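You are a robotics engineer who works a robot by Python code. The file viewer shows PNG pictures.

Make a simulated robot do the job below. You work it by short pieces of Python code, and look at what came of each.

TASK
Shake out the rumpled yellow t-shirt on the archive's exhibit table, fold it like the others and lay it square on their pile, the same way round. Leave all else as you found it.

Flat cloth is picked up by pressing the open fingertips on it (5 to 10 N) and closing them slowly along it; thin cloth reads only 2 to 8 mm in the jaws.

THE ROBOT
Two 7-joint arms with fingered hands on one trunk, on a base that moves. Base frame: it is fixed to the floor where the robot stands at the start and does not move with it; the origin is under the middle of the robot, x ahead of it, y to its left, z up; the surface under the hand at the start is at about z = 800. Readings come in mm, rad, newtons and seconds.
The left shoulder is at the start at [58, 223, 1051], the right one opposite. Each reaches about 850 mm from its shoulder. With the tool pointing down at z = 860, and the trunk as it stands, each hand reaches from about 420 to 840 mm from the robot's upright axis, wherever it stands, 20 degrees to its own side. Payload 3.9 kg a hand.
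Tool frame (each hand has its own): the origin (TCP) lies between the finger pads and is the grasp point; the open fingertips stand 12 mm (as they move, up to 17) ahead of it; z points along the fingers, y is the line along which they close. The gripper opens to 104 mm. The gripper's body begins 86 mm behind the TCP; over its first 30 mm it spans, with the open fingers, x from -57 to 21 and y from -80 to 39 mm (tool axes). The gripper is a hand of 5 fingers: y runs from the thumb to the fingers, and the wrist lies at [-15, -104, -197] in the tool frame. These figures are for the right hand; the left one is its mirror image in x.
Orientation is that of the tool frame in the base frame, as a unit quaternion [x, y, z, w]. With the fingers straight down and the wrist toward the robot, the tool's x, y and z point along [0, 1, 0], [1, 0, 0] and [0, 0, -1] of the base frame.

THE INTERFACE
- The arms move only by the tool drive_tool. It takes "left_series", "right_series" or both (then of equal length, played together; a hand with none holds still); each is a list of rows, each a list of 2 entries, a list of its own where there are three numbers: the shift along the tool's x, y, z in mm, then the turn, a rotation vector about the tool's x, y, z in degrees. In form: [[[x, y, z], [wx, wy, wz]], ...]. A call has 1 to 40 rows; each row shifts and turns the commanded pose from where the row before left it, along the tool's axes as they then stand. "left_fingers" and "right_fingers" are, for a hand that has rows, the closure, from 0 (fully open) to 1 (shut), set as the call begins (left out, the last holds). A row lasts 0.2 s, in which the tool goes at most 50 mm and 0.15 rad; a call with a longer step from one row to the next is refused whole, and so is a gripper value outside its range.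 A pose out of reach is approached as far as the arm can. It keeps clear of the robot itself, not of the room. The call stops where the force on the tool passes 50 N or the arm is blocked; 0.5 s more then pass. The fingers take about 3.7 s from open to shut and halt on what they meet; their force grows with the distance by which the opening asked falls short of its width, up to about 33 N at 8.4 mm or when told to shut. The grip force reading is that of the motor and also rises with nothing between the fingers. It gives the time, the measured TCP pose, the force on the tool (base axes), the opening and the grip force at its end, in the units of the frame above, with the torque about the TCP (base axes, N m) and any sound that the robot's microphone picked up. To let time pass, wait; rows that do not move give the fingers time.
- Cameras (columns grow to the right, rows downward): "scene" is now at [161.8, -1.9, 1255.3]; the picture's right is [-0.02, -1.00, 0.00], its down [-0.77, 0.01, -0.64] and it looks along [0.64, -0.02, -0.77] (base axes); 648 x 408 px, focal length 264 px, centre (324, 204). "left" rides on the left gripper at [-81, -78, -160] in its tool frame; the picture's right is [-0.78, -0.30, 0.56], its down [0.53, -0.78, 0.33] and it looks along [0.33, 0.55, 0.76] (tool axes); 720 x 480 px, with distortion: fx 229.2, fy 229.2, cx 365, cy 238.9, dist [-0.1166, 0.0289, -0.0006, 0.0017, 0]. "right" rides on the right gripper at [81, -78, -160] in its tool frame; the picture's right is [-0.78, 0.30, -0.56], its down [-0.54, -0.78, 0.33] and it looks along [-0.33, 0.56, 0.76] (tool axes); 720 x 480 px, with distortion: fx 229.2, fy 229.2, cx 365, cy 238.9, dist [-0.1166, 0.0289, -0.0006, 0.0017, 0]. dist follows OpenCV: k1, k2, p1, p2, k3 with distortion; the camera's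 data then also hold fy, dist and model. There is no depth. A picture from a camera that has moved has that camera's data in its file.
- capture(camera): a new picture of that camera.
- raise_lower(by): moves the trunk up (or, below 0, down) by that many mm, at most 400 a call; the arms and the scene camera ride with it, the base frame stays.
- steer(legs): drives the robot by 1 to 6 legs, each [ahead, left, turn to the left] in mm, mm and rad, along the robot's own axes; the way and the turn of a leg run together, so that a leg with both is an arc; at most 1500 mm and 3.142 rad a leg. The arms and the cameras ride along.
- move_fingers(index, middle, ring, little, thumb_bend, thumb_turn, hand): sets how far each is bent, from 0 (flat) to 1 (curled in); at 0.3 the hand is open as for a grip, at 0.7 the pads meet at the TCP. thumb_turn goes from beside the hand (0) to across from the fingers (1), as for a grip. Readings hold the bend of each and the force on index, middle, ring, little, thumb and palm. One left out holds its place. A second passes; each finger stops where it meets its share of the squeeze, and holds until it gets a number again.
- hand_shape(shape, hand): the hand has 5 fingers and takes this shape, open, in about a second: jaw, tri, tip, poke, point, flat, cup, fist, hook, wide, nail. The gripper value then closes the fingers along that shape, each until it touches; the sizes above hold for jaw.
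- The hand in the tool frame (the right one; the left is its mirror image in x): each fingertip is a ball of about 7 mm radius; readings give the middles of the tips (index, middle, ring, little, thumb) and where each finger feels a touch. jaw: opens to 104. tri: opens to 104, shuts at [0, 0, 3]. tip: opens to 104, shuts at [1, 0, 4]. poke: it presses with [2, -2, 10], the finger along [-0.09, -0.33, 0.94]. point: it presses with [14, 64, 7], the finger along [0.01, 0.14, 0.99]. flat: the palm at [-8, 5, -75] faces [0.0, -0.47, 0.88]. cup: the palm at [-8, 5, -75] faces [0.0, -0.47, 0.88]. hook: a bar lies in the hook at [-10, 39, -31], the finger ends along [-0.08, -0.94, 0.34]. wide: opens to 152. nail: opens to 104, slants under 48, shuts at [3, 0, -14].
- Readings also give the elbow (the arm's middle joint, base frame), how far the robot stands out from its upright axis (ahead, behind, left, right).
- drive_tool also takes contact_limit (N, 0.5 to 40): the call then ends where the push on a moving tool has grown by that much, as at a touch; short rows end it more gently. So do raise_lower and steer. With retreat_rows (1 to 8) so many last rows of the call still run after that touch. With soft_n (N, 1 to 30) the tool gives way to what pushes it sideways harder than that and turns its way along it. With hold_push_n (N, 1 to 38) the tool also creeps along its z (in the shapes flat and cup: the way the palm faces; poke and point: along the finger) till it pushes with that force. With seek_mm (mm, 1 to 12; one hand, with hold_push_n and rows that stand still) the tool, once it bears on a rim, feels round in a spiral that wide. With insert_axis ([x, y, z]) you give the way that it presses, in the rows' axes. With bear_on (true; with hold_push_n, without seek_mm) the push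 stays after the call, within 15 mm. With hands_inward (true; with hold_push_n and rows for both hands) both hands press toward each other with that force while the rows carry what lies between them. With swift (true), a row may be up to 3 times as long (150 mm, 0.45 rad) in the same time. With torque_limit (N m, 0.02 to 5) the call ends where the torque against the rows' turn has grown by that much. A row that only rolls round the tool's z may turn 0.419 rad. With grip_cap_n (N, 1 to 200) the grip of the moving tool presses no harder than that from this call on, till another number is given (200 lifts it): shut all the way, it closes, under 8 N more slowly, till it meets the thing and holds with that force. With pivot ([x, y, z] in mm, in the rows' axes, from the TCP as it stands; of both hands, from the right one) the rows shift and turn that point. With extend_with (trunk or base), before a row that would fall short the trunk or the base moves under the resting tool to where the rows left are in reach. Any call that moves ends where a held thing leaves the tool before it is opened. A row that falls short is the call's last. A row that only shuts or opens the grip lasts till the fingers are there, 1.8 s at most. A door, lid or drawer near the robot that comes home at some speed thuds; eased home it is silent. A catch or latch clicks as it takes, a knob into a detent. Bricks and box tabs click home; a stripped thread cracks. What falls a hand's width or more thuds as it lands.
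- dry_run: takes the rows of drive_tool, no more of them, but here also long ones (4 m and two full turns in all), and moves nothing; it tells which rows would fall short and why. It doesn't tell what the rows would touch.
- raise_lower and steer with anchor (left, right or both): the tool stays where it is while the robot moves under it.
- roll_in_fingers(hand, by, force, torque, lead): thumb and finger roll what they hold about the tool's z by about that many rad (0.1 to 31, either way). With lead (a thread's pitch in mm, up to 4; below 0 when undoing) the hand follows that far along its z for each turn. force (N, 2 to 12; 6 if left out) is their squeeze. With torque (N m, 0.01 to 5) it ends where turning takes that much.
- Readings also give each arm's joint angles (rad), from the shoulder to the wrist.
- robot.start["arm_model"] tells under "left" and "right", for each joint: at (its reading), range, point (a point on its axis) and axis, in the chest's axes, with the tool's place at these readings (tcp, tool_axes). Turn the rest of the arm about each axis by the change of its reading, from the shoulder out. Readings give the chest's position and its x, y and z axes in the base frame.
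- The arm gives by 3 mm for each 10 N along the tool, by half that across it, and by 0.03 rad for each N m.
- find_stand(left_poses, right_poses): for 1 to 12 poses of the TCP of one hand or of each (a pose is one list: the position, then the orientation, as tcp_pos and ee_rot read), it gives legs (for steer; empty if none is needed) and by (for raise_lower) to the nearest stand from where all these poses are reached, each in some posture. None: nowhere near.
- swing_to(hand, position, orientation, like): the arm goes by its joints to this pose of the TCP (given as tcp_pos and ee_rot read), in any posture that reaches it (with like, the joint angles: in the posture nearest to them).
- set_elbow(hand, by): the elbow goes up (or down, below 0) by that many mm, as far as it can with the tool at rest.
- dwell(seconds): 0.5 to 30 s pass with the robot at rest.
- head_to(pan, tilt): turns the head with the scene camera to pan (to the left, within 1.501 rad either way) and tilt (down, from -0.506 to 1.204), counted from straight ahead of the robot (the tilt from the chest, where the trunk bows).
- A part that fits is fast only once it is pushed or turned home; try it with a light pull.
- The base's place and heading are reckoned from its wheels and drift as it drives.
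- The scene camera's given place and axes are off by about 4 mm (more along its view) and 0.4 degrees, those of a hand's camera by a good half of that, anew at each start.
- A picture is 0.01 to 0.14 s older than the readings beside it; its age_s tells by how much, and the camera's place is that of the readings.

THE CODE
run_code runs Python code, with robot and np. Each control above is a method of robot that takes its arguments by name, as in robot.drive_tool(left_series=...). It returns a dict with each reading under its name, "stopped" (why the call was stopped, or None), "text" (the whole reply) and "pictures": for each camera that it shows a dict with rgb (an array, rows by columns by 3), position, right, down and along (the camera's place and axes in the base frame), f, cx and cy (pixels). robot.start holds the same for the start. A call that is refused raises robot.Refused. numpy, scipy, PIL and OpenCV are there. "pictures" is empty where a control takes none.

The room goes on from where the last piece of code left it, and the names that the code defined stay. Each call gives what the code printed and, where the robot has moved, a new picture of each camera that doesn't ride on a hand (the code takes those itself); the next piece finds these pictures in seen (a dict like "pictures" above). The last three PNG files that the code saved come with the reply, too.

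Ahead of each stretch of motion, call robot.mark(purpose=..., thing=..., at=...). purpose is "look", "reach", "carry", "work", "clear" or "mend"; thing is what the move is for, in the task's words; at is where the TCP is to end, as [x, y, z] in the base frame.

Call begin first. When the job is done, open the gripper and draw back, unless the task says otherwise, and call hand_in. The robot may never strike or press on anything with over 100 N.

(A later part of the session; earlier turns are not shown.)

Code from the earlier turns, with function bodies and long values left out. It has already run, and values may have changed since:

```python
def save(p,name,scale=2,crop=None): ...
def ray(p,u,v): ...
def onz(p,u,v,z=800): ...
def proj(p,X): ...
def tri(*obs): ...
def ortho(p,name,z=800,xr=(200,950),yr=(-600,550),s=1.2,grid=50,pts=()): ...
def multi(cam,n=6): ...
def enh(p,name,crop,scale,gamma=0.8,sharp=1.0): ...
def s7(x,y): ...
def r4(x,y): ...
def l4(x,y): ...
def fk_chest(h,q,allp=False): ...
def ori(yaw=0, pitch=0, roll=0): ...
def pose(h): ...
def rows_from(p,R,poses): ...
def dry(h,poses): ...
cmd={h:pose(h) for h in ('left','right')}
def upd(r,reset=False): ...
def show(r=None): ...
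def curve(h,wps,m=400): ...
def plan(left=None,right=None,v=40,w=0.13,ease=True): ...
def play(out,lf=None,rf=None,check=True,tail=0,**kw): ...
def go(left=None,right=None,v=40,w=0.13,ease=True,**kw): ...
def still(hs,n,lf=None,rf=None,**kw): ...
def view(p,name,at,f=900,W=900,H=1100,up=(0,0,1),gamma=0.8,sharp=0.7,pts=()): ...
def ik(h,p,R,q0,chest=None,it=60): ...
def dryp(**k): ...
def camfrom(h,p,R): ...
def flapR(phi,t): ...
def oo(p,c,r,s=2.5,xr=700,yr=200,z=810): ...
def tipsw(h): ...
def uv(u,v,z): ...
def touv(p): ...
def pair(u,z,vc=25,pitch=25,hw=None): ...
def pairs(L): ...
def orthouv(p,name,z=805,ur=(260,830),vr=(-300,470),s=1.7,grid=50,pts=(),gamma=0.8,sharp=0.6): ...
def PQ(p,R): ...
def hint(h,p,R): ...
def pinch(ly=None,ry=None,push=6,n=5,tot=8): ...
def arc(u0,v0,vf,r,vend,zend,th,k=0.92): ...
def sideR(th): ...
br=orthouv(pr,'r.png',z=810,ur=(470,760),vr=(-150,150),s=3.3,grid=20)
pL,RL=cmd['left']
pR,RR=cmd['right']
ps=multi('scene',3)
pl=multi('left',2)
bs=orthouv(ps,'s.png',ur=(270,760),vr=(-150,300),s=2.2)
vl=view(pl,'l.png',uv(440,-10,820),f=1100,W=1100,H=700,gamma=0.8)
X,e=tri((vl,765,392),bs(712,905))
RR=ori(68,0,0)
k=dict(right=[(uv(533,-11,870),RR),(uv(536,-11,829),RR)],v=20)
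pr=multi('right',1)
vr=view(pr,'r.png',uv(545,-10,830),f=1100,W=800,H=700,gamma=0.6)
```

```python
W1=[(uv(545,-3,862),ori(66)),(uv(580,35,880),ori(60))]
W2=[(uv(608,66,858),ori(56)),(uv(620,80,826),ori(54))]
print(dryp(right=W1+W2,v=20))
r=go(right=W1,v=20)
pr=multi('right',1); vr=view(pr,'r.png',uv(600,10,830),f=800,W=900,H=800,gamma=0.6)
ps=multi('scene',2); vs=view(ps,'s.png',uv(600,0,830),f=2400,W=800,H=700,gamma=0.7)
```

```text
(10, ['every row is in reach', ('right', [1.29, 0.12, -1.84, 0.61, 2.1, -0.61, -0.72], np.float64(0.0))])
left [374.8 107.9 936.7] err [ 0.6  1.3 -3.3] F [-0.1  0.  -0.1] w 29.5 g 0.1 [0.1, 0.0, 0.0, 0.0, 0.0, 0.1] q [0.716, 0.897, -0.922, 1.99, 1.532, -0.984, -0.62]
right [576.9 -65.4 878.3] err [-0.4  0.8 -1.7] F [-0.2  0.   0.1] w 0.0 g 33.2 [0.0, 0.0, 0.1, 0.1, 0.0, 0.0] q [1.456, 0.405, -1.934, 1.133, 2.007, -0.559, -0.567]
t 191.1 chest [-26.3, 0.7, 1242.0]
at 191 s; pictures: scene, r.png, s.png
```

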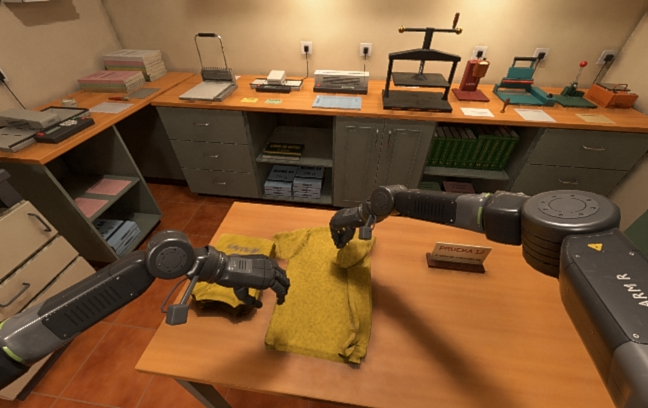

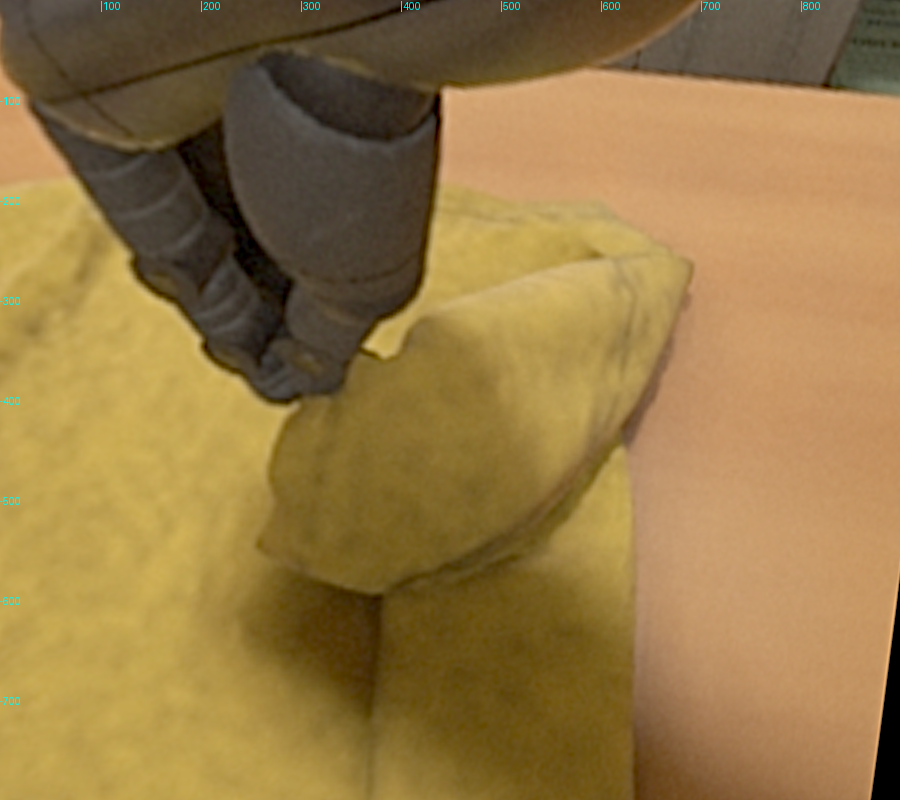

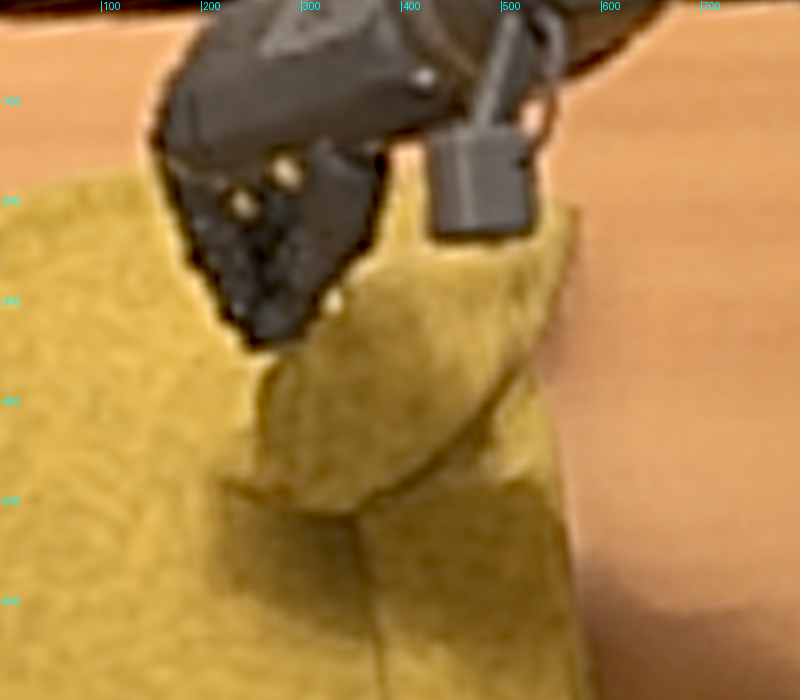

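```python
r=go(right=[(uv(608,64,858),ori(58)),(uv(622,76,826),ori(58))],v=20)
pr=multi('right',2); br=orthouv(pr,'r.png',z=810,ur=(470,760),vr=(-120,180),s=3.3,grid=20)
ps=multi('scene',2); vs=view(ps,'s.png',uv(600,0,830),f=2400,W=800,H=700,gamma=0.7)
```

```text
left [374.7 108.5 936.7] err [ 0.5  1.9 -3.3] F [-0.2  0.   0. ] w 29.5 g 0.0 [0.1, 0.1, 0.0, 0.0, 0.0, 0.1] q [0.716, 0.897, -0.922, 1.991, 1.532, -0.984, -0.62]
right [624.8 -31.3 823.7] err [-0.9  1.9 -2.3] F [-0.2  0.   0.4] w 0.0 g 33.2 [0.0, 0.1, 0.0, 0.0, 0.1, 0.0] q [1.251, 0.101, -1.738, 0.532, 2.101, -0.695, -0.881]
t 192.5 chest [-26.1, 1.6, 1242.0]
at 193 s; pictures: scene, r.png, s.png
```

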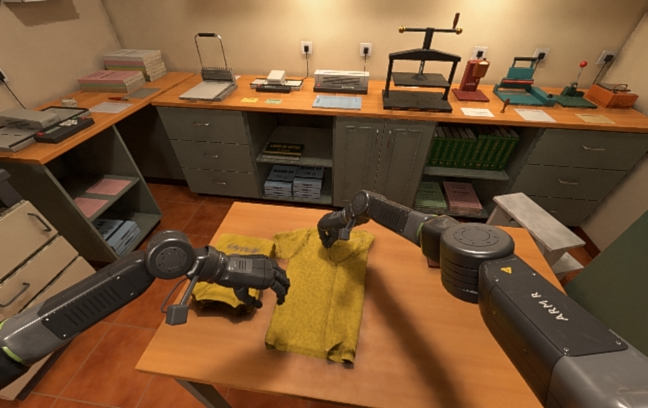

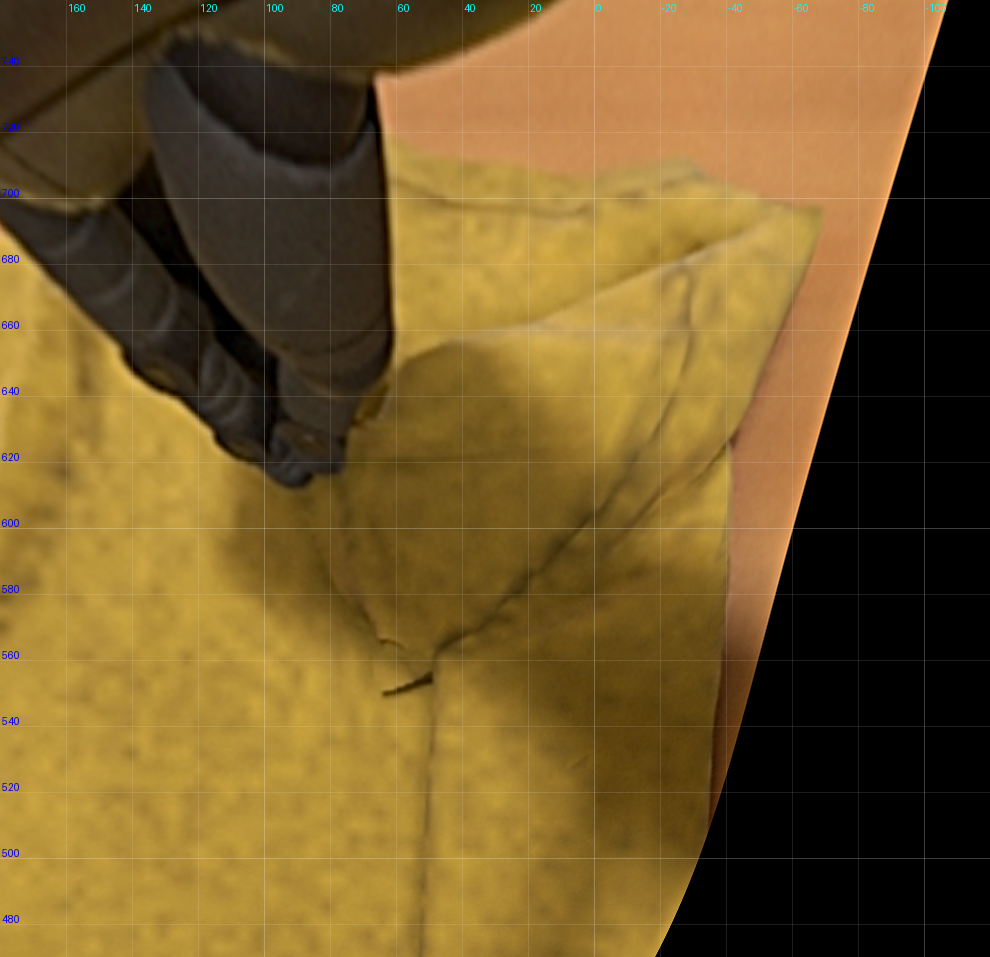

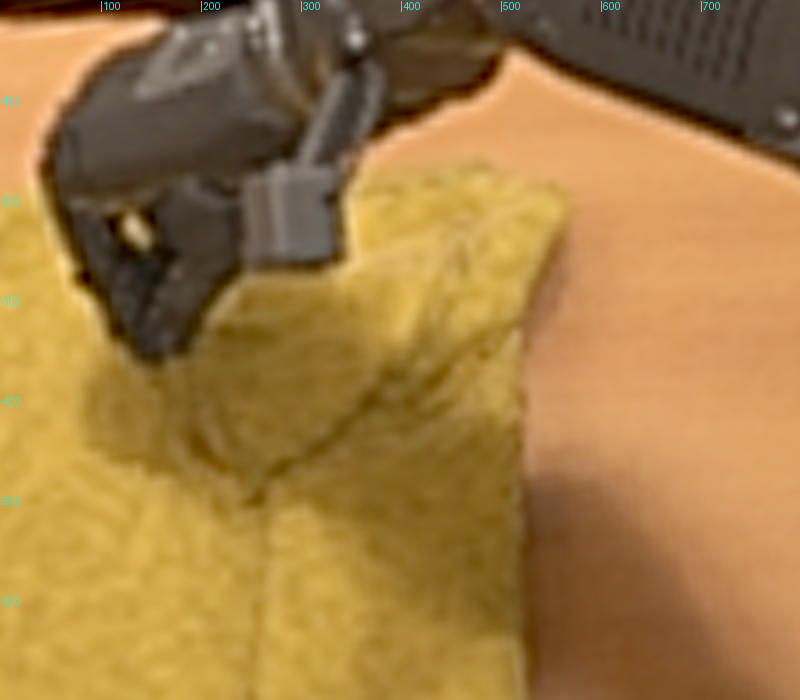

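```python
ps=multi('scene',4);pl=multi('left',2)
bs=orthouv(ps,'s.png',ur=(270,760),vr=(-150,300),s=2.2,grid=25)
vl=view(pl,'l.png',uv(440,0,820),f=1000,W=1100,H=700,gamma=0.8)
vr=view(pr,'r.png',uv(600,50,820),f=1200,W=1000,H=800,gamma=0.6)
```

```text
at 193 s; pictures: s.png, l.png, r.png
```

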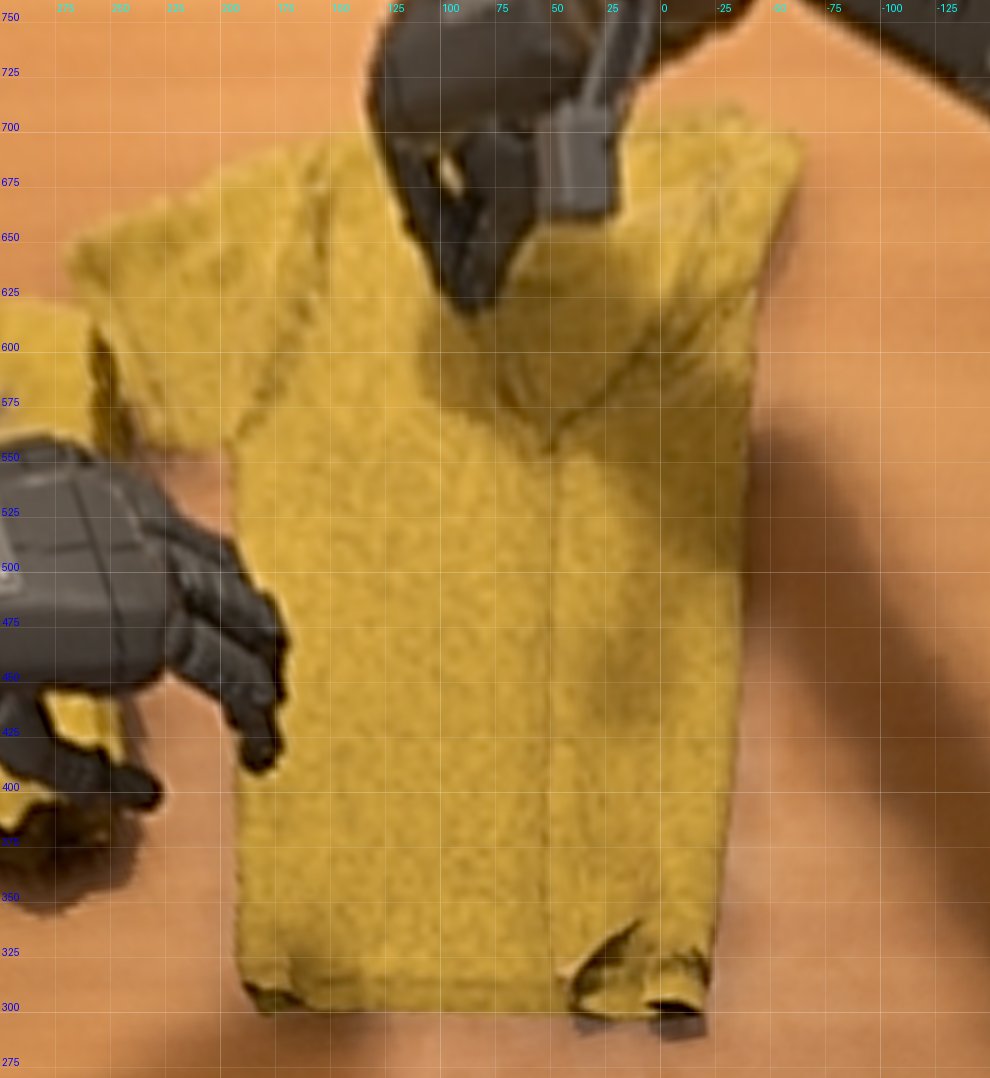

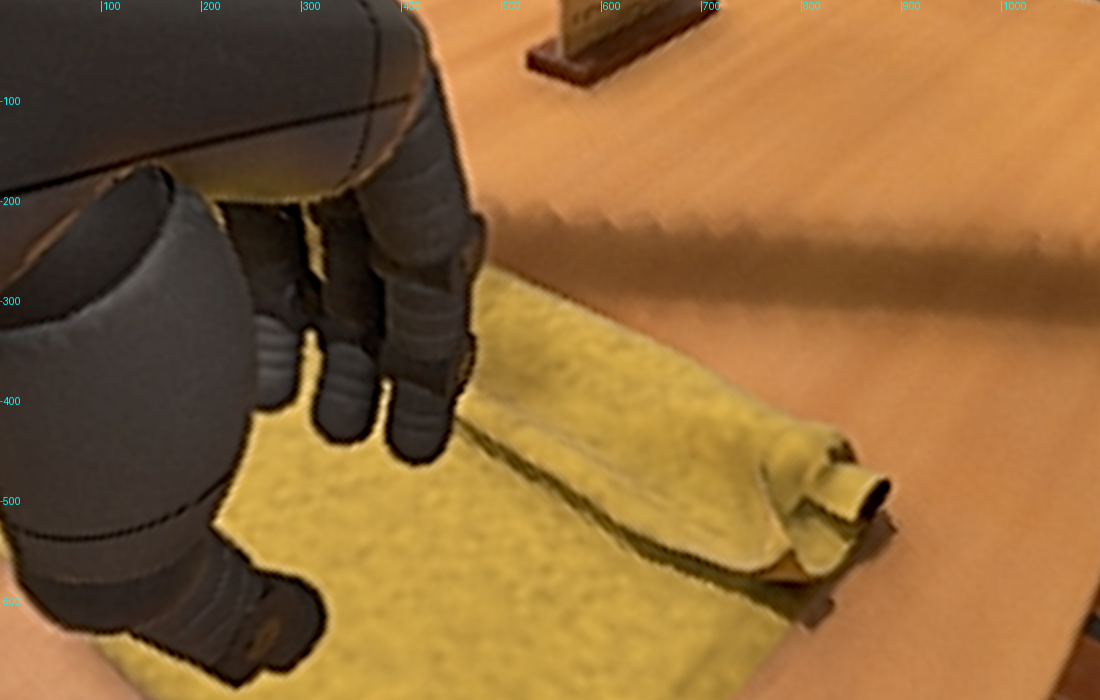

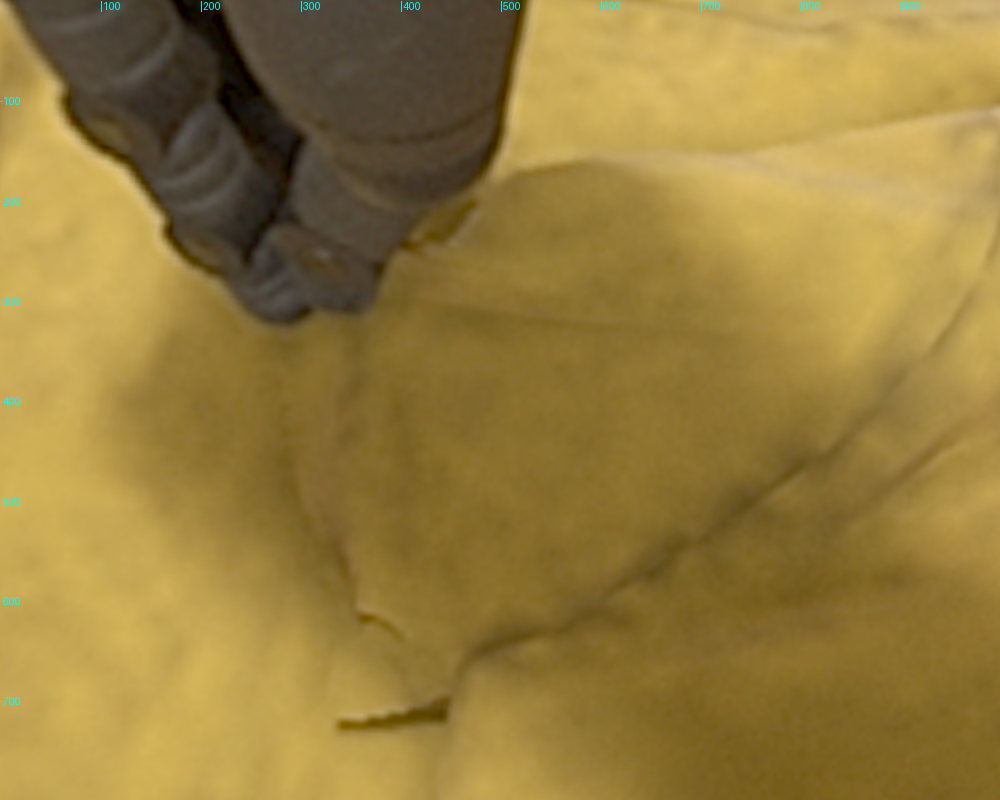

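```python
robot.mark(purpose='mend',thing='right side fold of the yellow t-shirt, rolled back to its line',at=uv(600,48,824).tolist())
k=dict(right=[(uv(602,48,824),ori(58))],left=[(uv(345,45,880),ori(-100,0,0))],v=22)
print(dryp(**k)); r=go(**k,lf=0.72)
ps=multi('scene',3);pl=multi('left',2);pr=multi('right',2)
bs=orthouv(ps,'s.png',ur=(270,760),vr=(-150,300),s=2.0,grid=25)
br=orthouv(pr,'r.png',z=810,ur=(440,760),vr=(-120,180),s=3,grid=20)
bl=orthouv(pl,'l.png',z=810,ur=(280,440),vr=(-80,120),s=5,grid=10)
```

```text
(7, ['every row is in reach', ('left', [0.85, 0.46, -1.18, 1.78, 1.32, -1.18, -0.65], np.float64(0.0)), ('right', [1.29, 0.27, -1.82, 0.82, 2.04, -0.59, -0.74], np.float64(0.0))])
left [348.6 -14.3 877.4] err [ 1.   1.3 -2.6] F [ 0.2  0.3 -0.3] w 29.5 g 0.0 [0.0, 0.1, 0.1, 0.1, 0.0, 0.1] q [0.841, 0.466, -1.171, 1.78, 1.333, -1.178, -0.663]
right [600.2 -56.8 821.8] err [-1.   0.5 -2.2] F [0.  0.2 0.2] w 0.0 g 32.7 [0.0, 0.1, 0.1, 0.1, 0.0, 0.0] q [1.302, 0.267, -1.857, 0.834, 2.082, -0.576, -0.745]
t 195.3 chest [-25.9, 0.1, 1241.6]
at 195 s; pictures: scene, s.png, r.png, l.png
```

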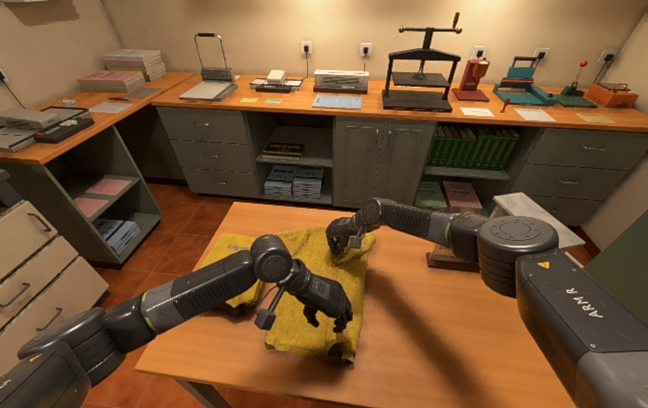

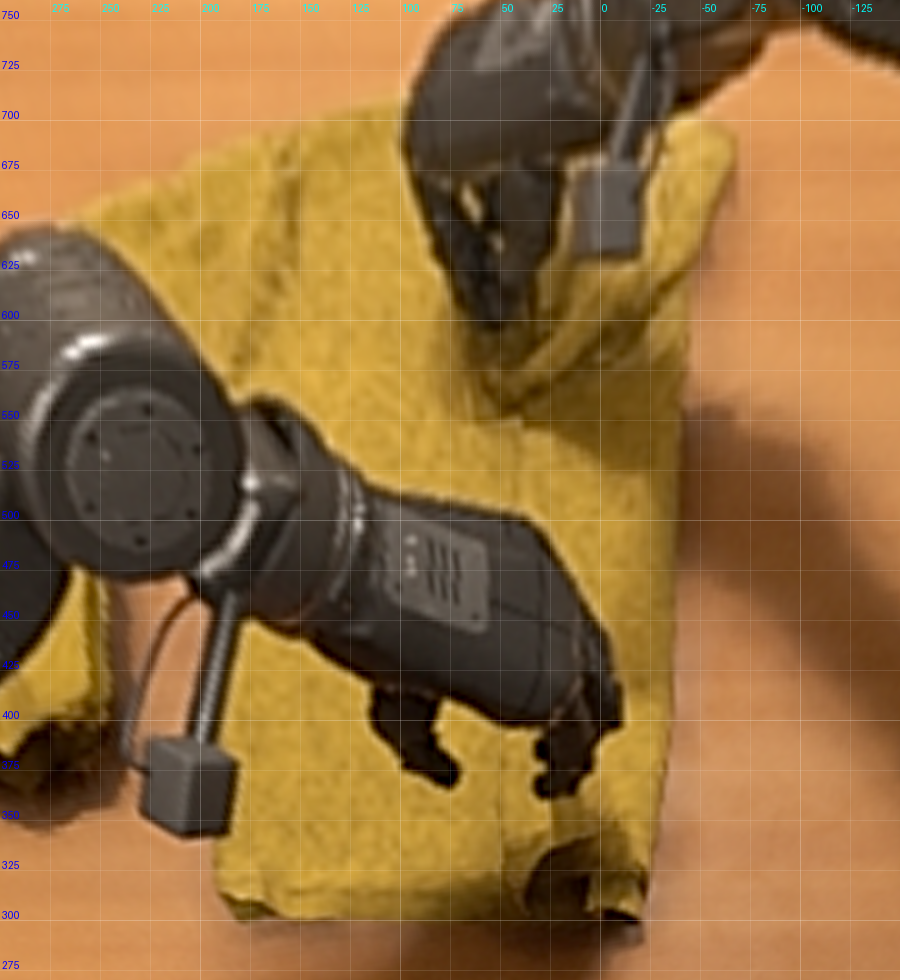

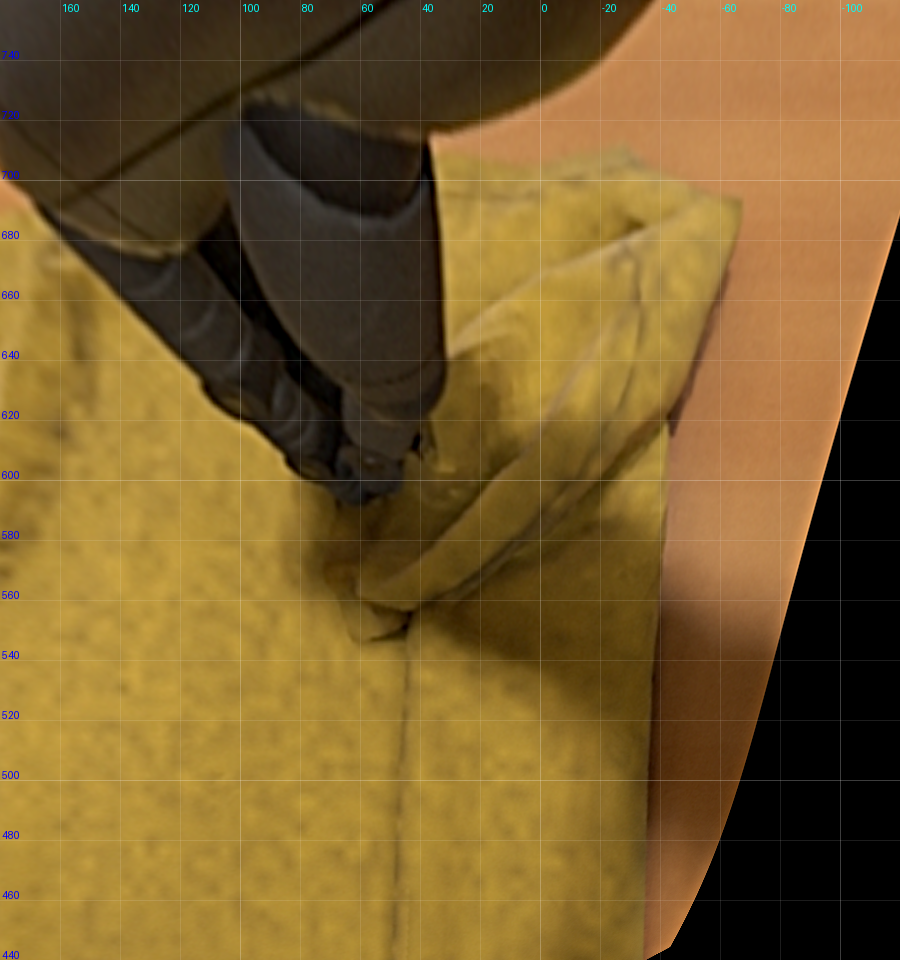

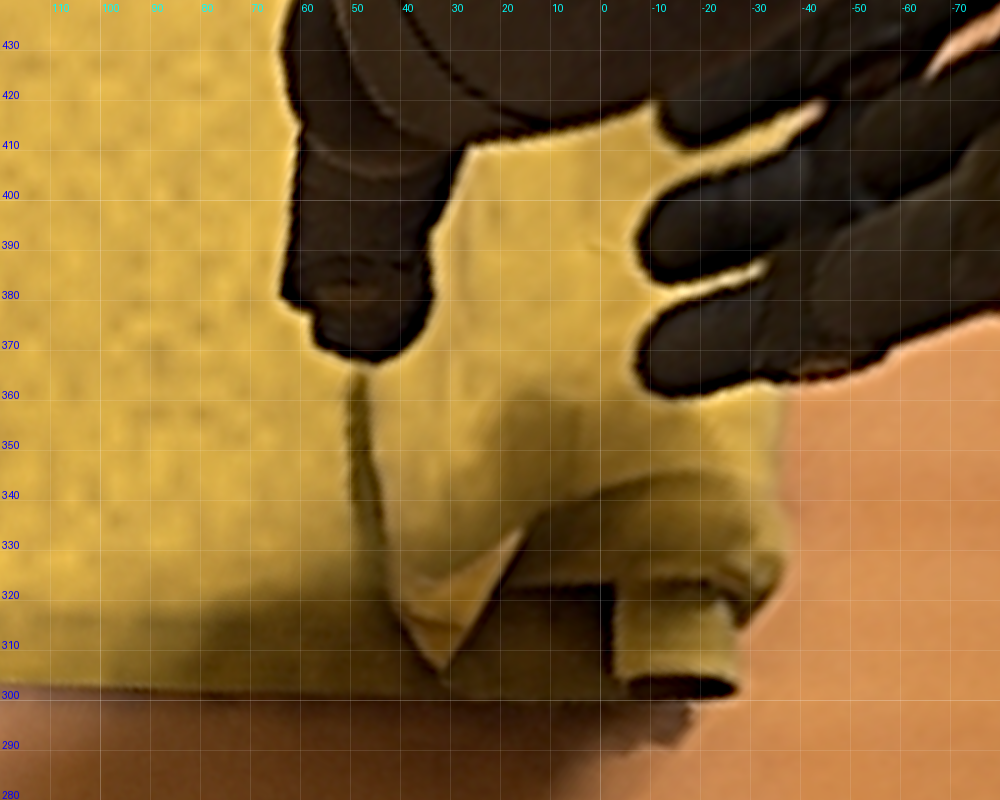

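```python
RL=ori(-100,0,0)
r=go(left=[(uv(400,46,860),RL),(uv(415,46,828),RL)],v=22,lf=0.68)
r=go(left=[(uv(415,46,810),RL)],v=3,ease=False,contact_limit=2)
print(np.array([touv(t) for t in tipsw('left')]))
a=dict(left_series=[[[0,20/7,0],[0,0,0]]]*7+[[[0,0,0],[0,0,0]]],left_fingers=0.68-40/104)
r=robot.drive_tool(**a,hold_push_n=2.5); upd(r,True); show(r)
print(np.array([touv(t) for t in tipsw('left')]))
ps=multi('scene',3);pl=multi('left',2);pr=multi('right',2)
bs=orthouv(ps,'s.png',ur=(270,760),vr=(-150,300),s=2.0,grid=25)
br=orthouv(pr,'r.png',z=810,ur=(440,760),vr=(-120,180),s=3,grid=20)
bl=orthouv(pl,'l.png',z=810,ur=(280,480),vr=(-80,120),s=4.5,grid=10)
```

```text
left [416.7 -25.9 824.6] err [ 0.   0.9 -3.4] F [ 0.   0.  -0.4] w 33.0 g 0.0 [0.0, 0.1, 0.1, 0.0, 0.0, 0.0] q [0.866, 0.319, -1.18, 1.379, 1.41, -1.129, -0.941]
right [600.4 -57.  821.8] err [-0.8  0.3 -2.2] F [0.  0.3 0.2] w 0.0 g 33.1 [0.1, 0.0, 0.0, 0.1, 0.0, 0.0] q [1.302, 0.269, -1.859, 0.834, 2.082, -0.576, -0.745]
t 196.6 chest [-25.6, -0.2, 1242.0]
STOPPED stopped in row 6 (left hand): the force on the tool changed by as much as was asked; the commanded pose now lies on the row's line, as far along as the tool got
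left [417.3 -26.3 815.3] err [0. 0. 0.] F [-0.7  0.2  1.4] w 33.6 g 0.0 [0.1, 0.1, 0.0, 0.1, 0.1, 0.0] q [0.853, 0.312, -1.18, 1.354, 1.408, -1.117, -0.963]
right [600.2 -56.7 821.5] err [0. 0. 0.] F [-0.1  0.1  0.3] w 0.0 g 32.6 [0.0, 0.1, 0.1, 0.0, 0.0, 0.0] q [1.3, 0.267, -1.857, 0.833, 2.082, -0.576, -0.745]
t 198.3 chest [-25.6, -0.2, 1241.9]
[[409.5  22.8 811.3]
 [426.5  23.1 811.4]
 [442.8  22.4 815.2]
 [459.1  20.  827.2]
 [416.4  70.9 811.9]]
left [413.5 -47.2 814. ] err [0. 0. 0.] F [-0.8 -0.6  2.3] w 52.6 g 1.8 [0.0, 0.0, 0.1, 0.1, 0.0, 0.0] q [0.853, 0.265, -1.19, 1.332, 1.384, -1.105, -0.937]
right [600.  -57.1 821.7] err [0. 0. 0.] F [0.  0.  0.3] w 0.0 g 32.3 [0.0, 0.1, 0.1, 0.0, 0.0, 0.0] q [1.3, 0.267, -1.857, 0.833, 2.082, -0.576, -0.745]
t 200.3 chest [-26.1, -0.5, 1241.9]
[[409.1 -10.9 811. ]
 [426.1 -14.1 811.2]
 [442.7  -7.4 814.3]
 [458.   -7.9 826.6]
 [415.6  54.1 810.8]]
at 200 s; pictures: scene, s.png, r.png, l.png
```

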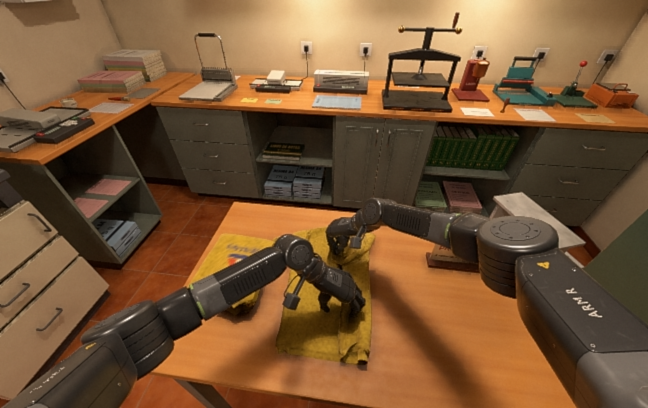

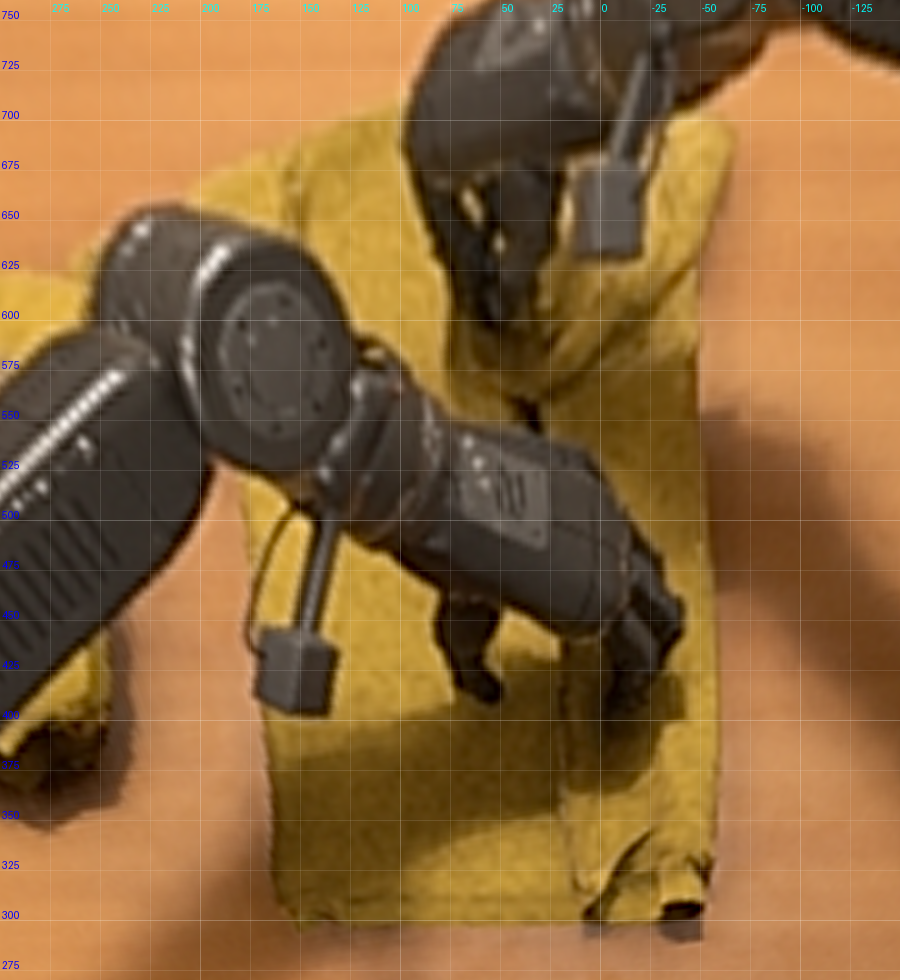

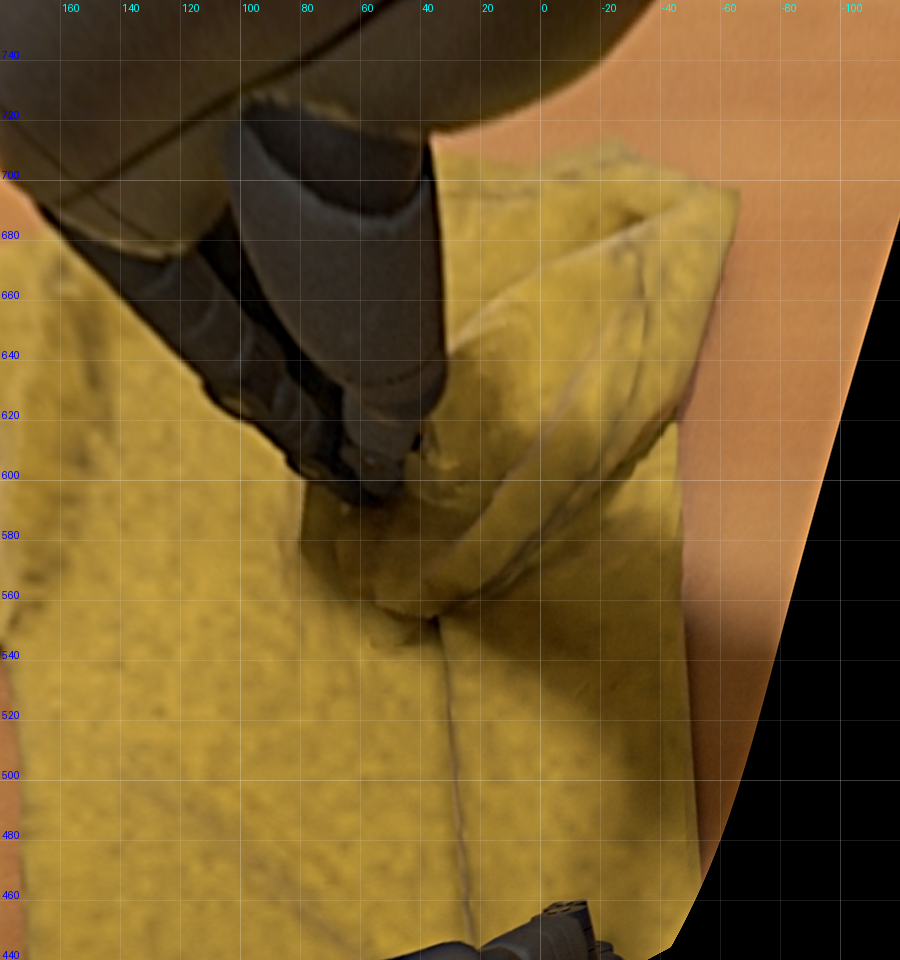

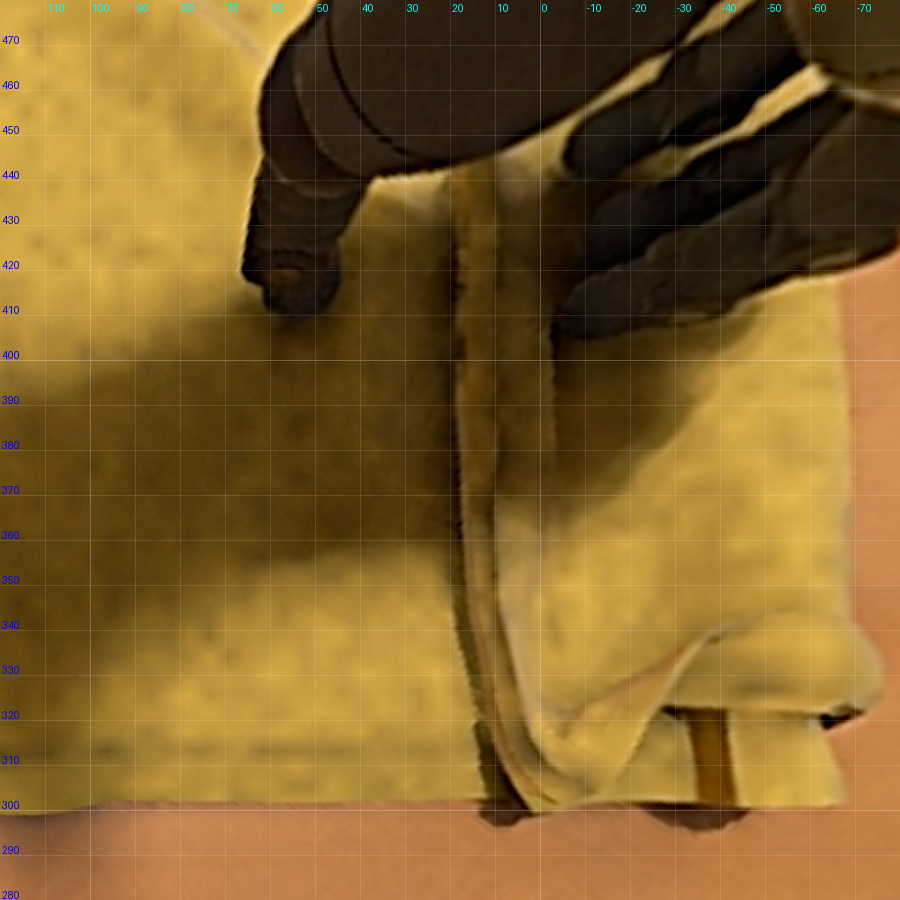

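```python
robot.mark(purpose='mend',thing='hem corner of the right flap, to refold the side',at=uv(325,0,865).tolist())
r=go(left=[(uv(413,26,845),RL),(uv(335,8,868),RL)],v=22,lf=0.62)
plP=pl
ps=multi('scene',3);pl=multi('left',3)
bs=orthouv(ps,'s.png',ur=(270,760),vr=(-150,300),s=2.0,grid=25)
vl=view(pl,'l.png',uv(325,-15,815),f=1500,W=1000,H=800,gamma=0.6)
vlP=view(plP,'lP.png',uv(325,-15,815),f=1000,W=900,H=700,gamma=0.6)
```

```text
STOPPED stopped in row 3 (left hand): the held thing left the tool; the commanded pose is now the measured one
left [407.8 -45.1 848.6] err [0. 0. 0.] F [ 0.   0.1 -0.3] w 36.6 g 0.0 [0.1, 0.1, 0.0, 0.1, 0.0, 0.0] q [0.89, 0.298, -1.187, 1.456, 1.351, -1.152, -0.815]
right [600.2 -57.  821.9] err [0. 0. 0.] F [0.  0.1 0.3] w 0.0 g 33.1 [0.1, 0.0, 0.1, 0.0, 0.0, 0.0] q [1.302, 0.267, -1.859, 0.834, 2.082, -0.576, -0.745]
t 201.3 chest [-25.8, -0.2, 1241.9]
at 201 s; pictures: scene, s.png, l.png, lP.png
```

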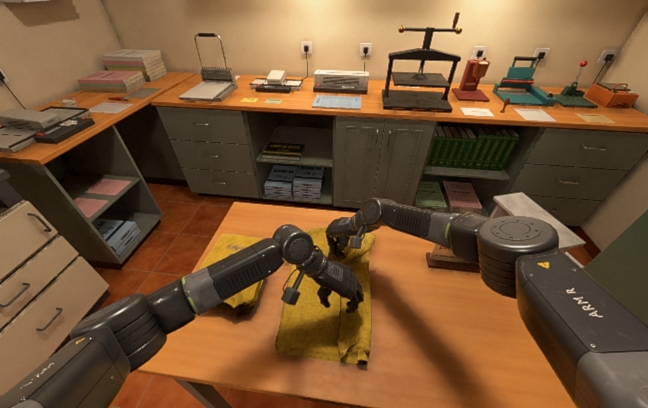

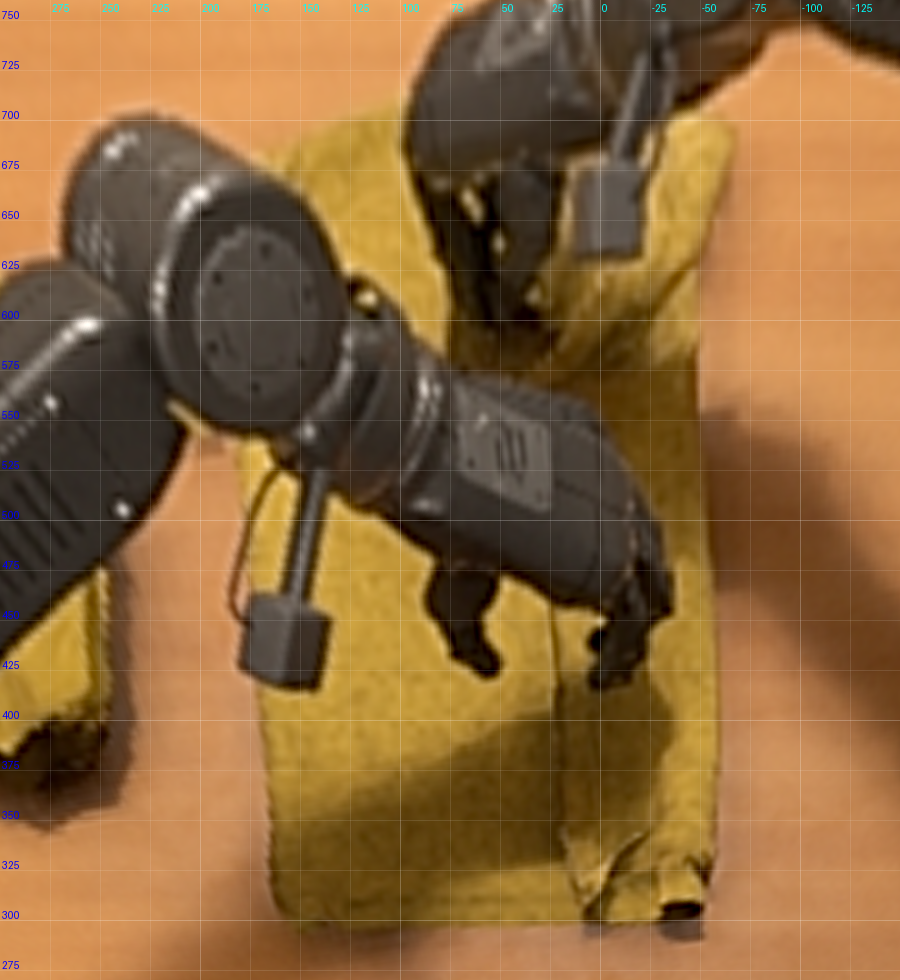

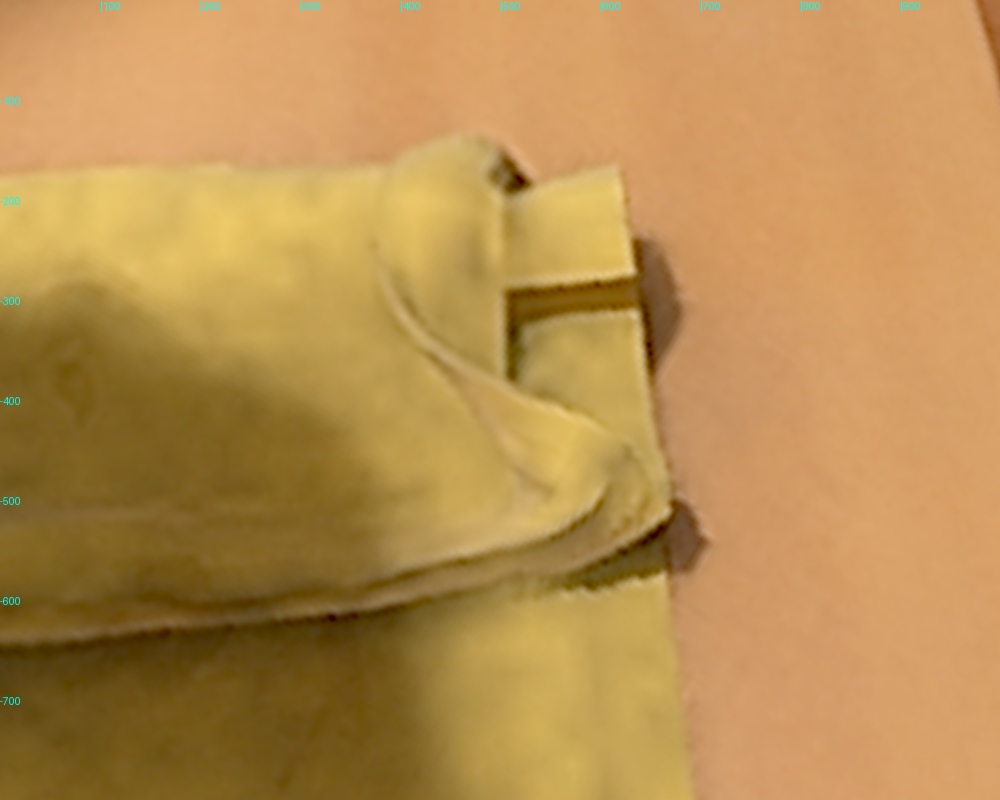

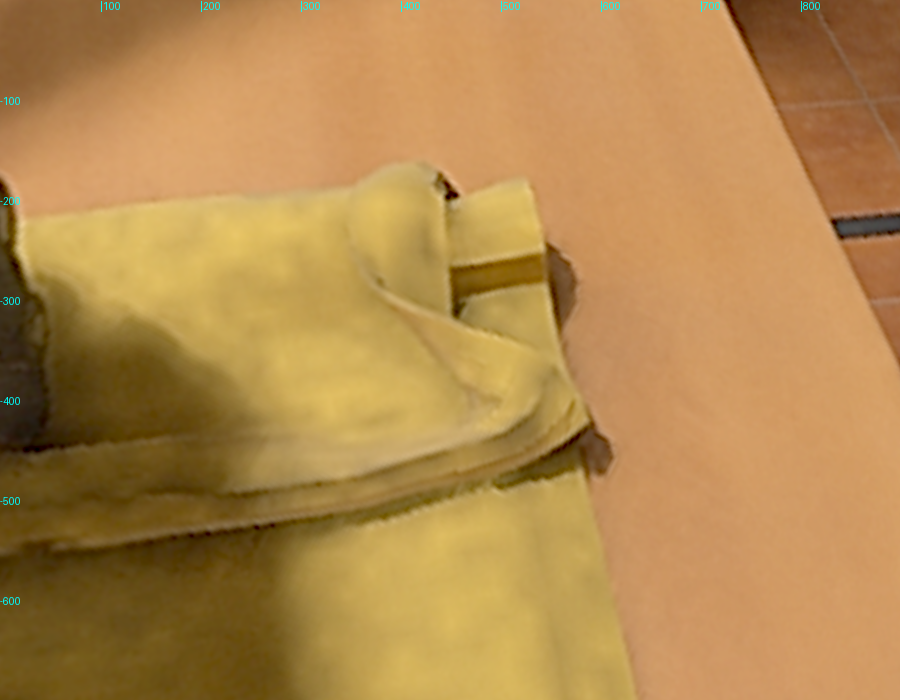

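```python
X,e=tri((vl,670,510),(vlP,590,422),bs(590,915));print('corner',touv(X),e)
RL=ori(-100,10,0)
r=go(left=[(uv(360,14,850),RL),(uv(334,9,836),RL),(uv(332,8,821),RL)],v=16,lf=0.66,tail=1)
print(np.array([touv(t) for t in tipsw('left')]))
pl=multi('left',1); vl=view(pl,'l0.png',uv(335,5,815),f=1100,W=800,H=700,gamma=0.6)
```

```text
corner [300.2   4.4 814.1] [0.8, 0.2, 1.0]
left [328.2 -49.8 820.5] err [-0.1 -0.  -0.5] F [-0.1 -0.2  0. ] w 36.4 g 0.1 [0.0, 0.0, 0.0, 0.1, 0.1, 0.0] q [0.672, 0.422, -1.164, 1.672, 1.353, -0.986, -0.855]
right [600.1 -56.7 821.7] err [-0.1  0.3 -0.2] F [0.  0.1 0.2] w 0.0 g 33.0 [0.0, 0.0, 0.0, 0.0, 0.0, 0.0] q [1.3, 0.265, -1.857, 0.831, 2.084, -0.578, -0.747]
t 203.1 chest [-26.1, -0.1, 1241.9]
[[325.5 -17.8 820.7]
 [343.2 -16.9 820.9]
 [358.7 -17.1 825.3]
 [374.6 -17.  837.4]
 [331.9  32.6 812.8]]
at 203 s; pictures: scene, l0.png
```

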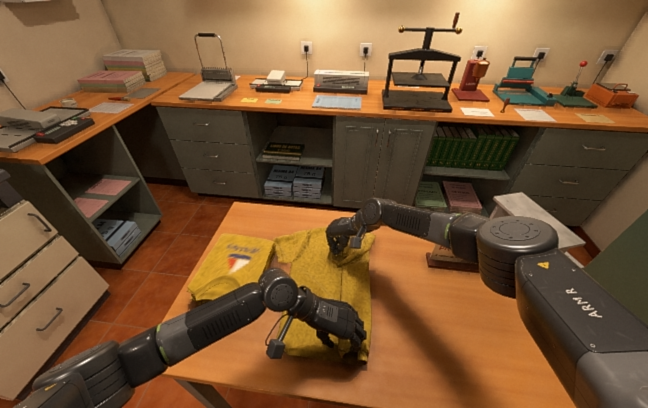

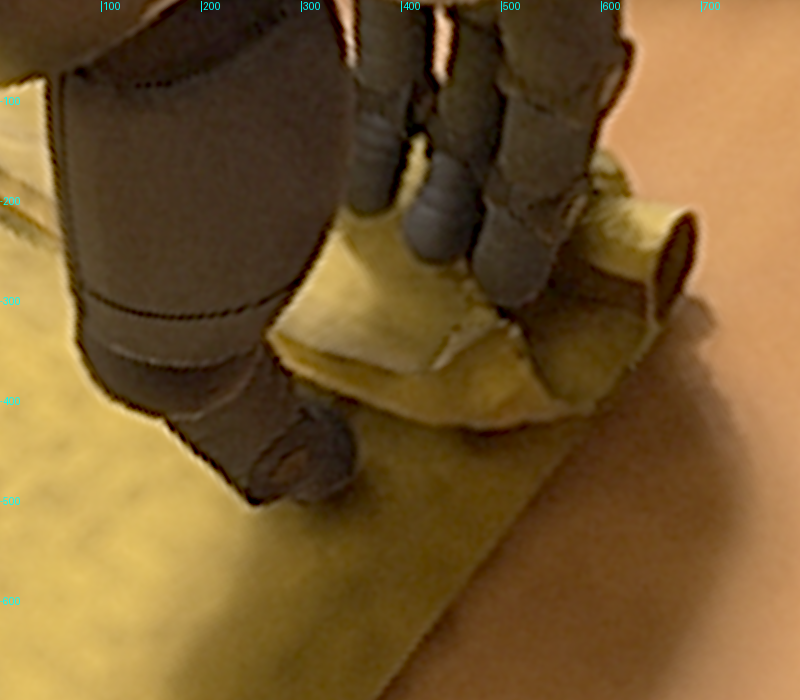

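```python
r=go(left=[(uv(332,8,819.5),RL)],lf=1.0,ease=False,tail=7)
robot.mark(purpose='mend',thing='right side of the yellow t-shirt, opened to be refolded',at=uv(597,-160,868).tolist())
Lw=[(uv(332,-5,848),ori(-100,12)),(uv(332,-50,868),ori(-100,5)),(uv(332,-100,858),ori(-100,-5)),(uv(332,-128,836),ori(-100,-10))]
Rw=[(uv(600,32,868),ori(58)),(uv(598,-40,908),ori(56,5)),(uv(597,-112,903),ori(54,12)),(uv(597,-158,868),ori(52,18))]
print(dryp(left=Lw,right=Rw,v=22)); r=go(left=Lw,right=Rw,v=22)
ps=multi('scene',3);pl=multi('left',2);pr=multi('right',2)
bs=orthouv(ps,'s.png',ur=(270,760),vr=(-230,300),s=2.0,grid=25)
vl=view(pl,'l.png',uv(345,-90,815),f=800,W=900,H=800,gamma=0.65)
vr=view(pr,'r.png',uv(600,-120,830),f=700,W=900,H=800,gamma=0.6)
```

```text
left [328.  -49.8 819.8] err [-0.3 -0.   0.3] F [0.3 0.1 0.7] w 0.0 g 32.7 [0.0, 0.0, 0.0, 0.0, 0.1, 0.0] q [0.67, 0.421, -1.164, 1.67, 1.353, -0.984, -0.857]
right [600.1 -56.9 821.8] err [-0.1  0.1 -0.1] F [0.  0.1 0.3] w 0.0 g 33.2 [0.0, 0.0, 0.0, 0.1, 0.1, 0.0] q [1.3, 0.267, -1.857, 0.831, 2.084, -0.578, -0.747]
t 205.1 chest [-26.2, -0.0, 1241.9]
(13, ['every row is in reach', ('left', [0.87, -0.08, -1.38, 1.41, 1.01, -1.22, -0.38], np.float64(0.0)), ('right', [1.08, 0.91, -1.48, 1.22, 2.4, -0.55, -1.3], np.float64(0.0))])
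left [ 304.6 -184.8  835.4] err [-0.1 -1.1 -0.6] F [-0.4  0.1  0. ] w 0.0 g 32.3 [0.0, 0.1, 0.1, 0.1, 0.0, 0.0] q [0.941, -0.07, -1.464, 1.415, 1.075, -1.154, -0.34]
right [ 560.  -258.4  868.4] err [-0.5  0.9  0.4] F [-0.1  0.3  0.2] w 0.0 g 32.8 [0.0, 0.0, 0.1, 0.0, 0.1, 0.0] q [1.089, 0.913, -1.489, 1.243, 2.374, -0.532, -1.269]
t 209.5 chest [-26.7, -2.7, 1242.3]
at 210 s; pictures: scene, s.png, l.png, r.png
```

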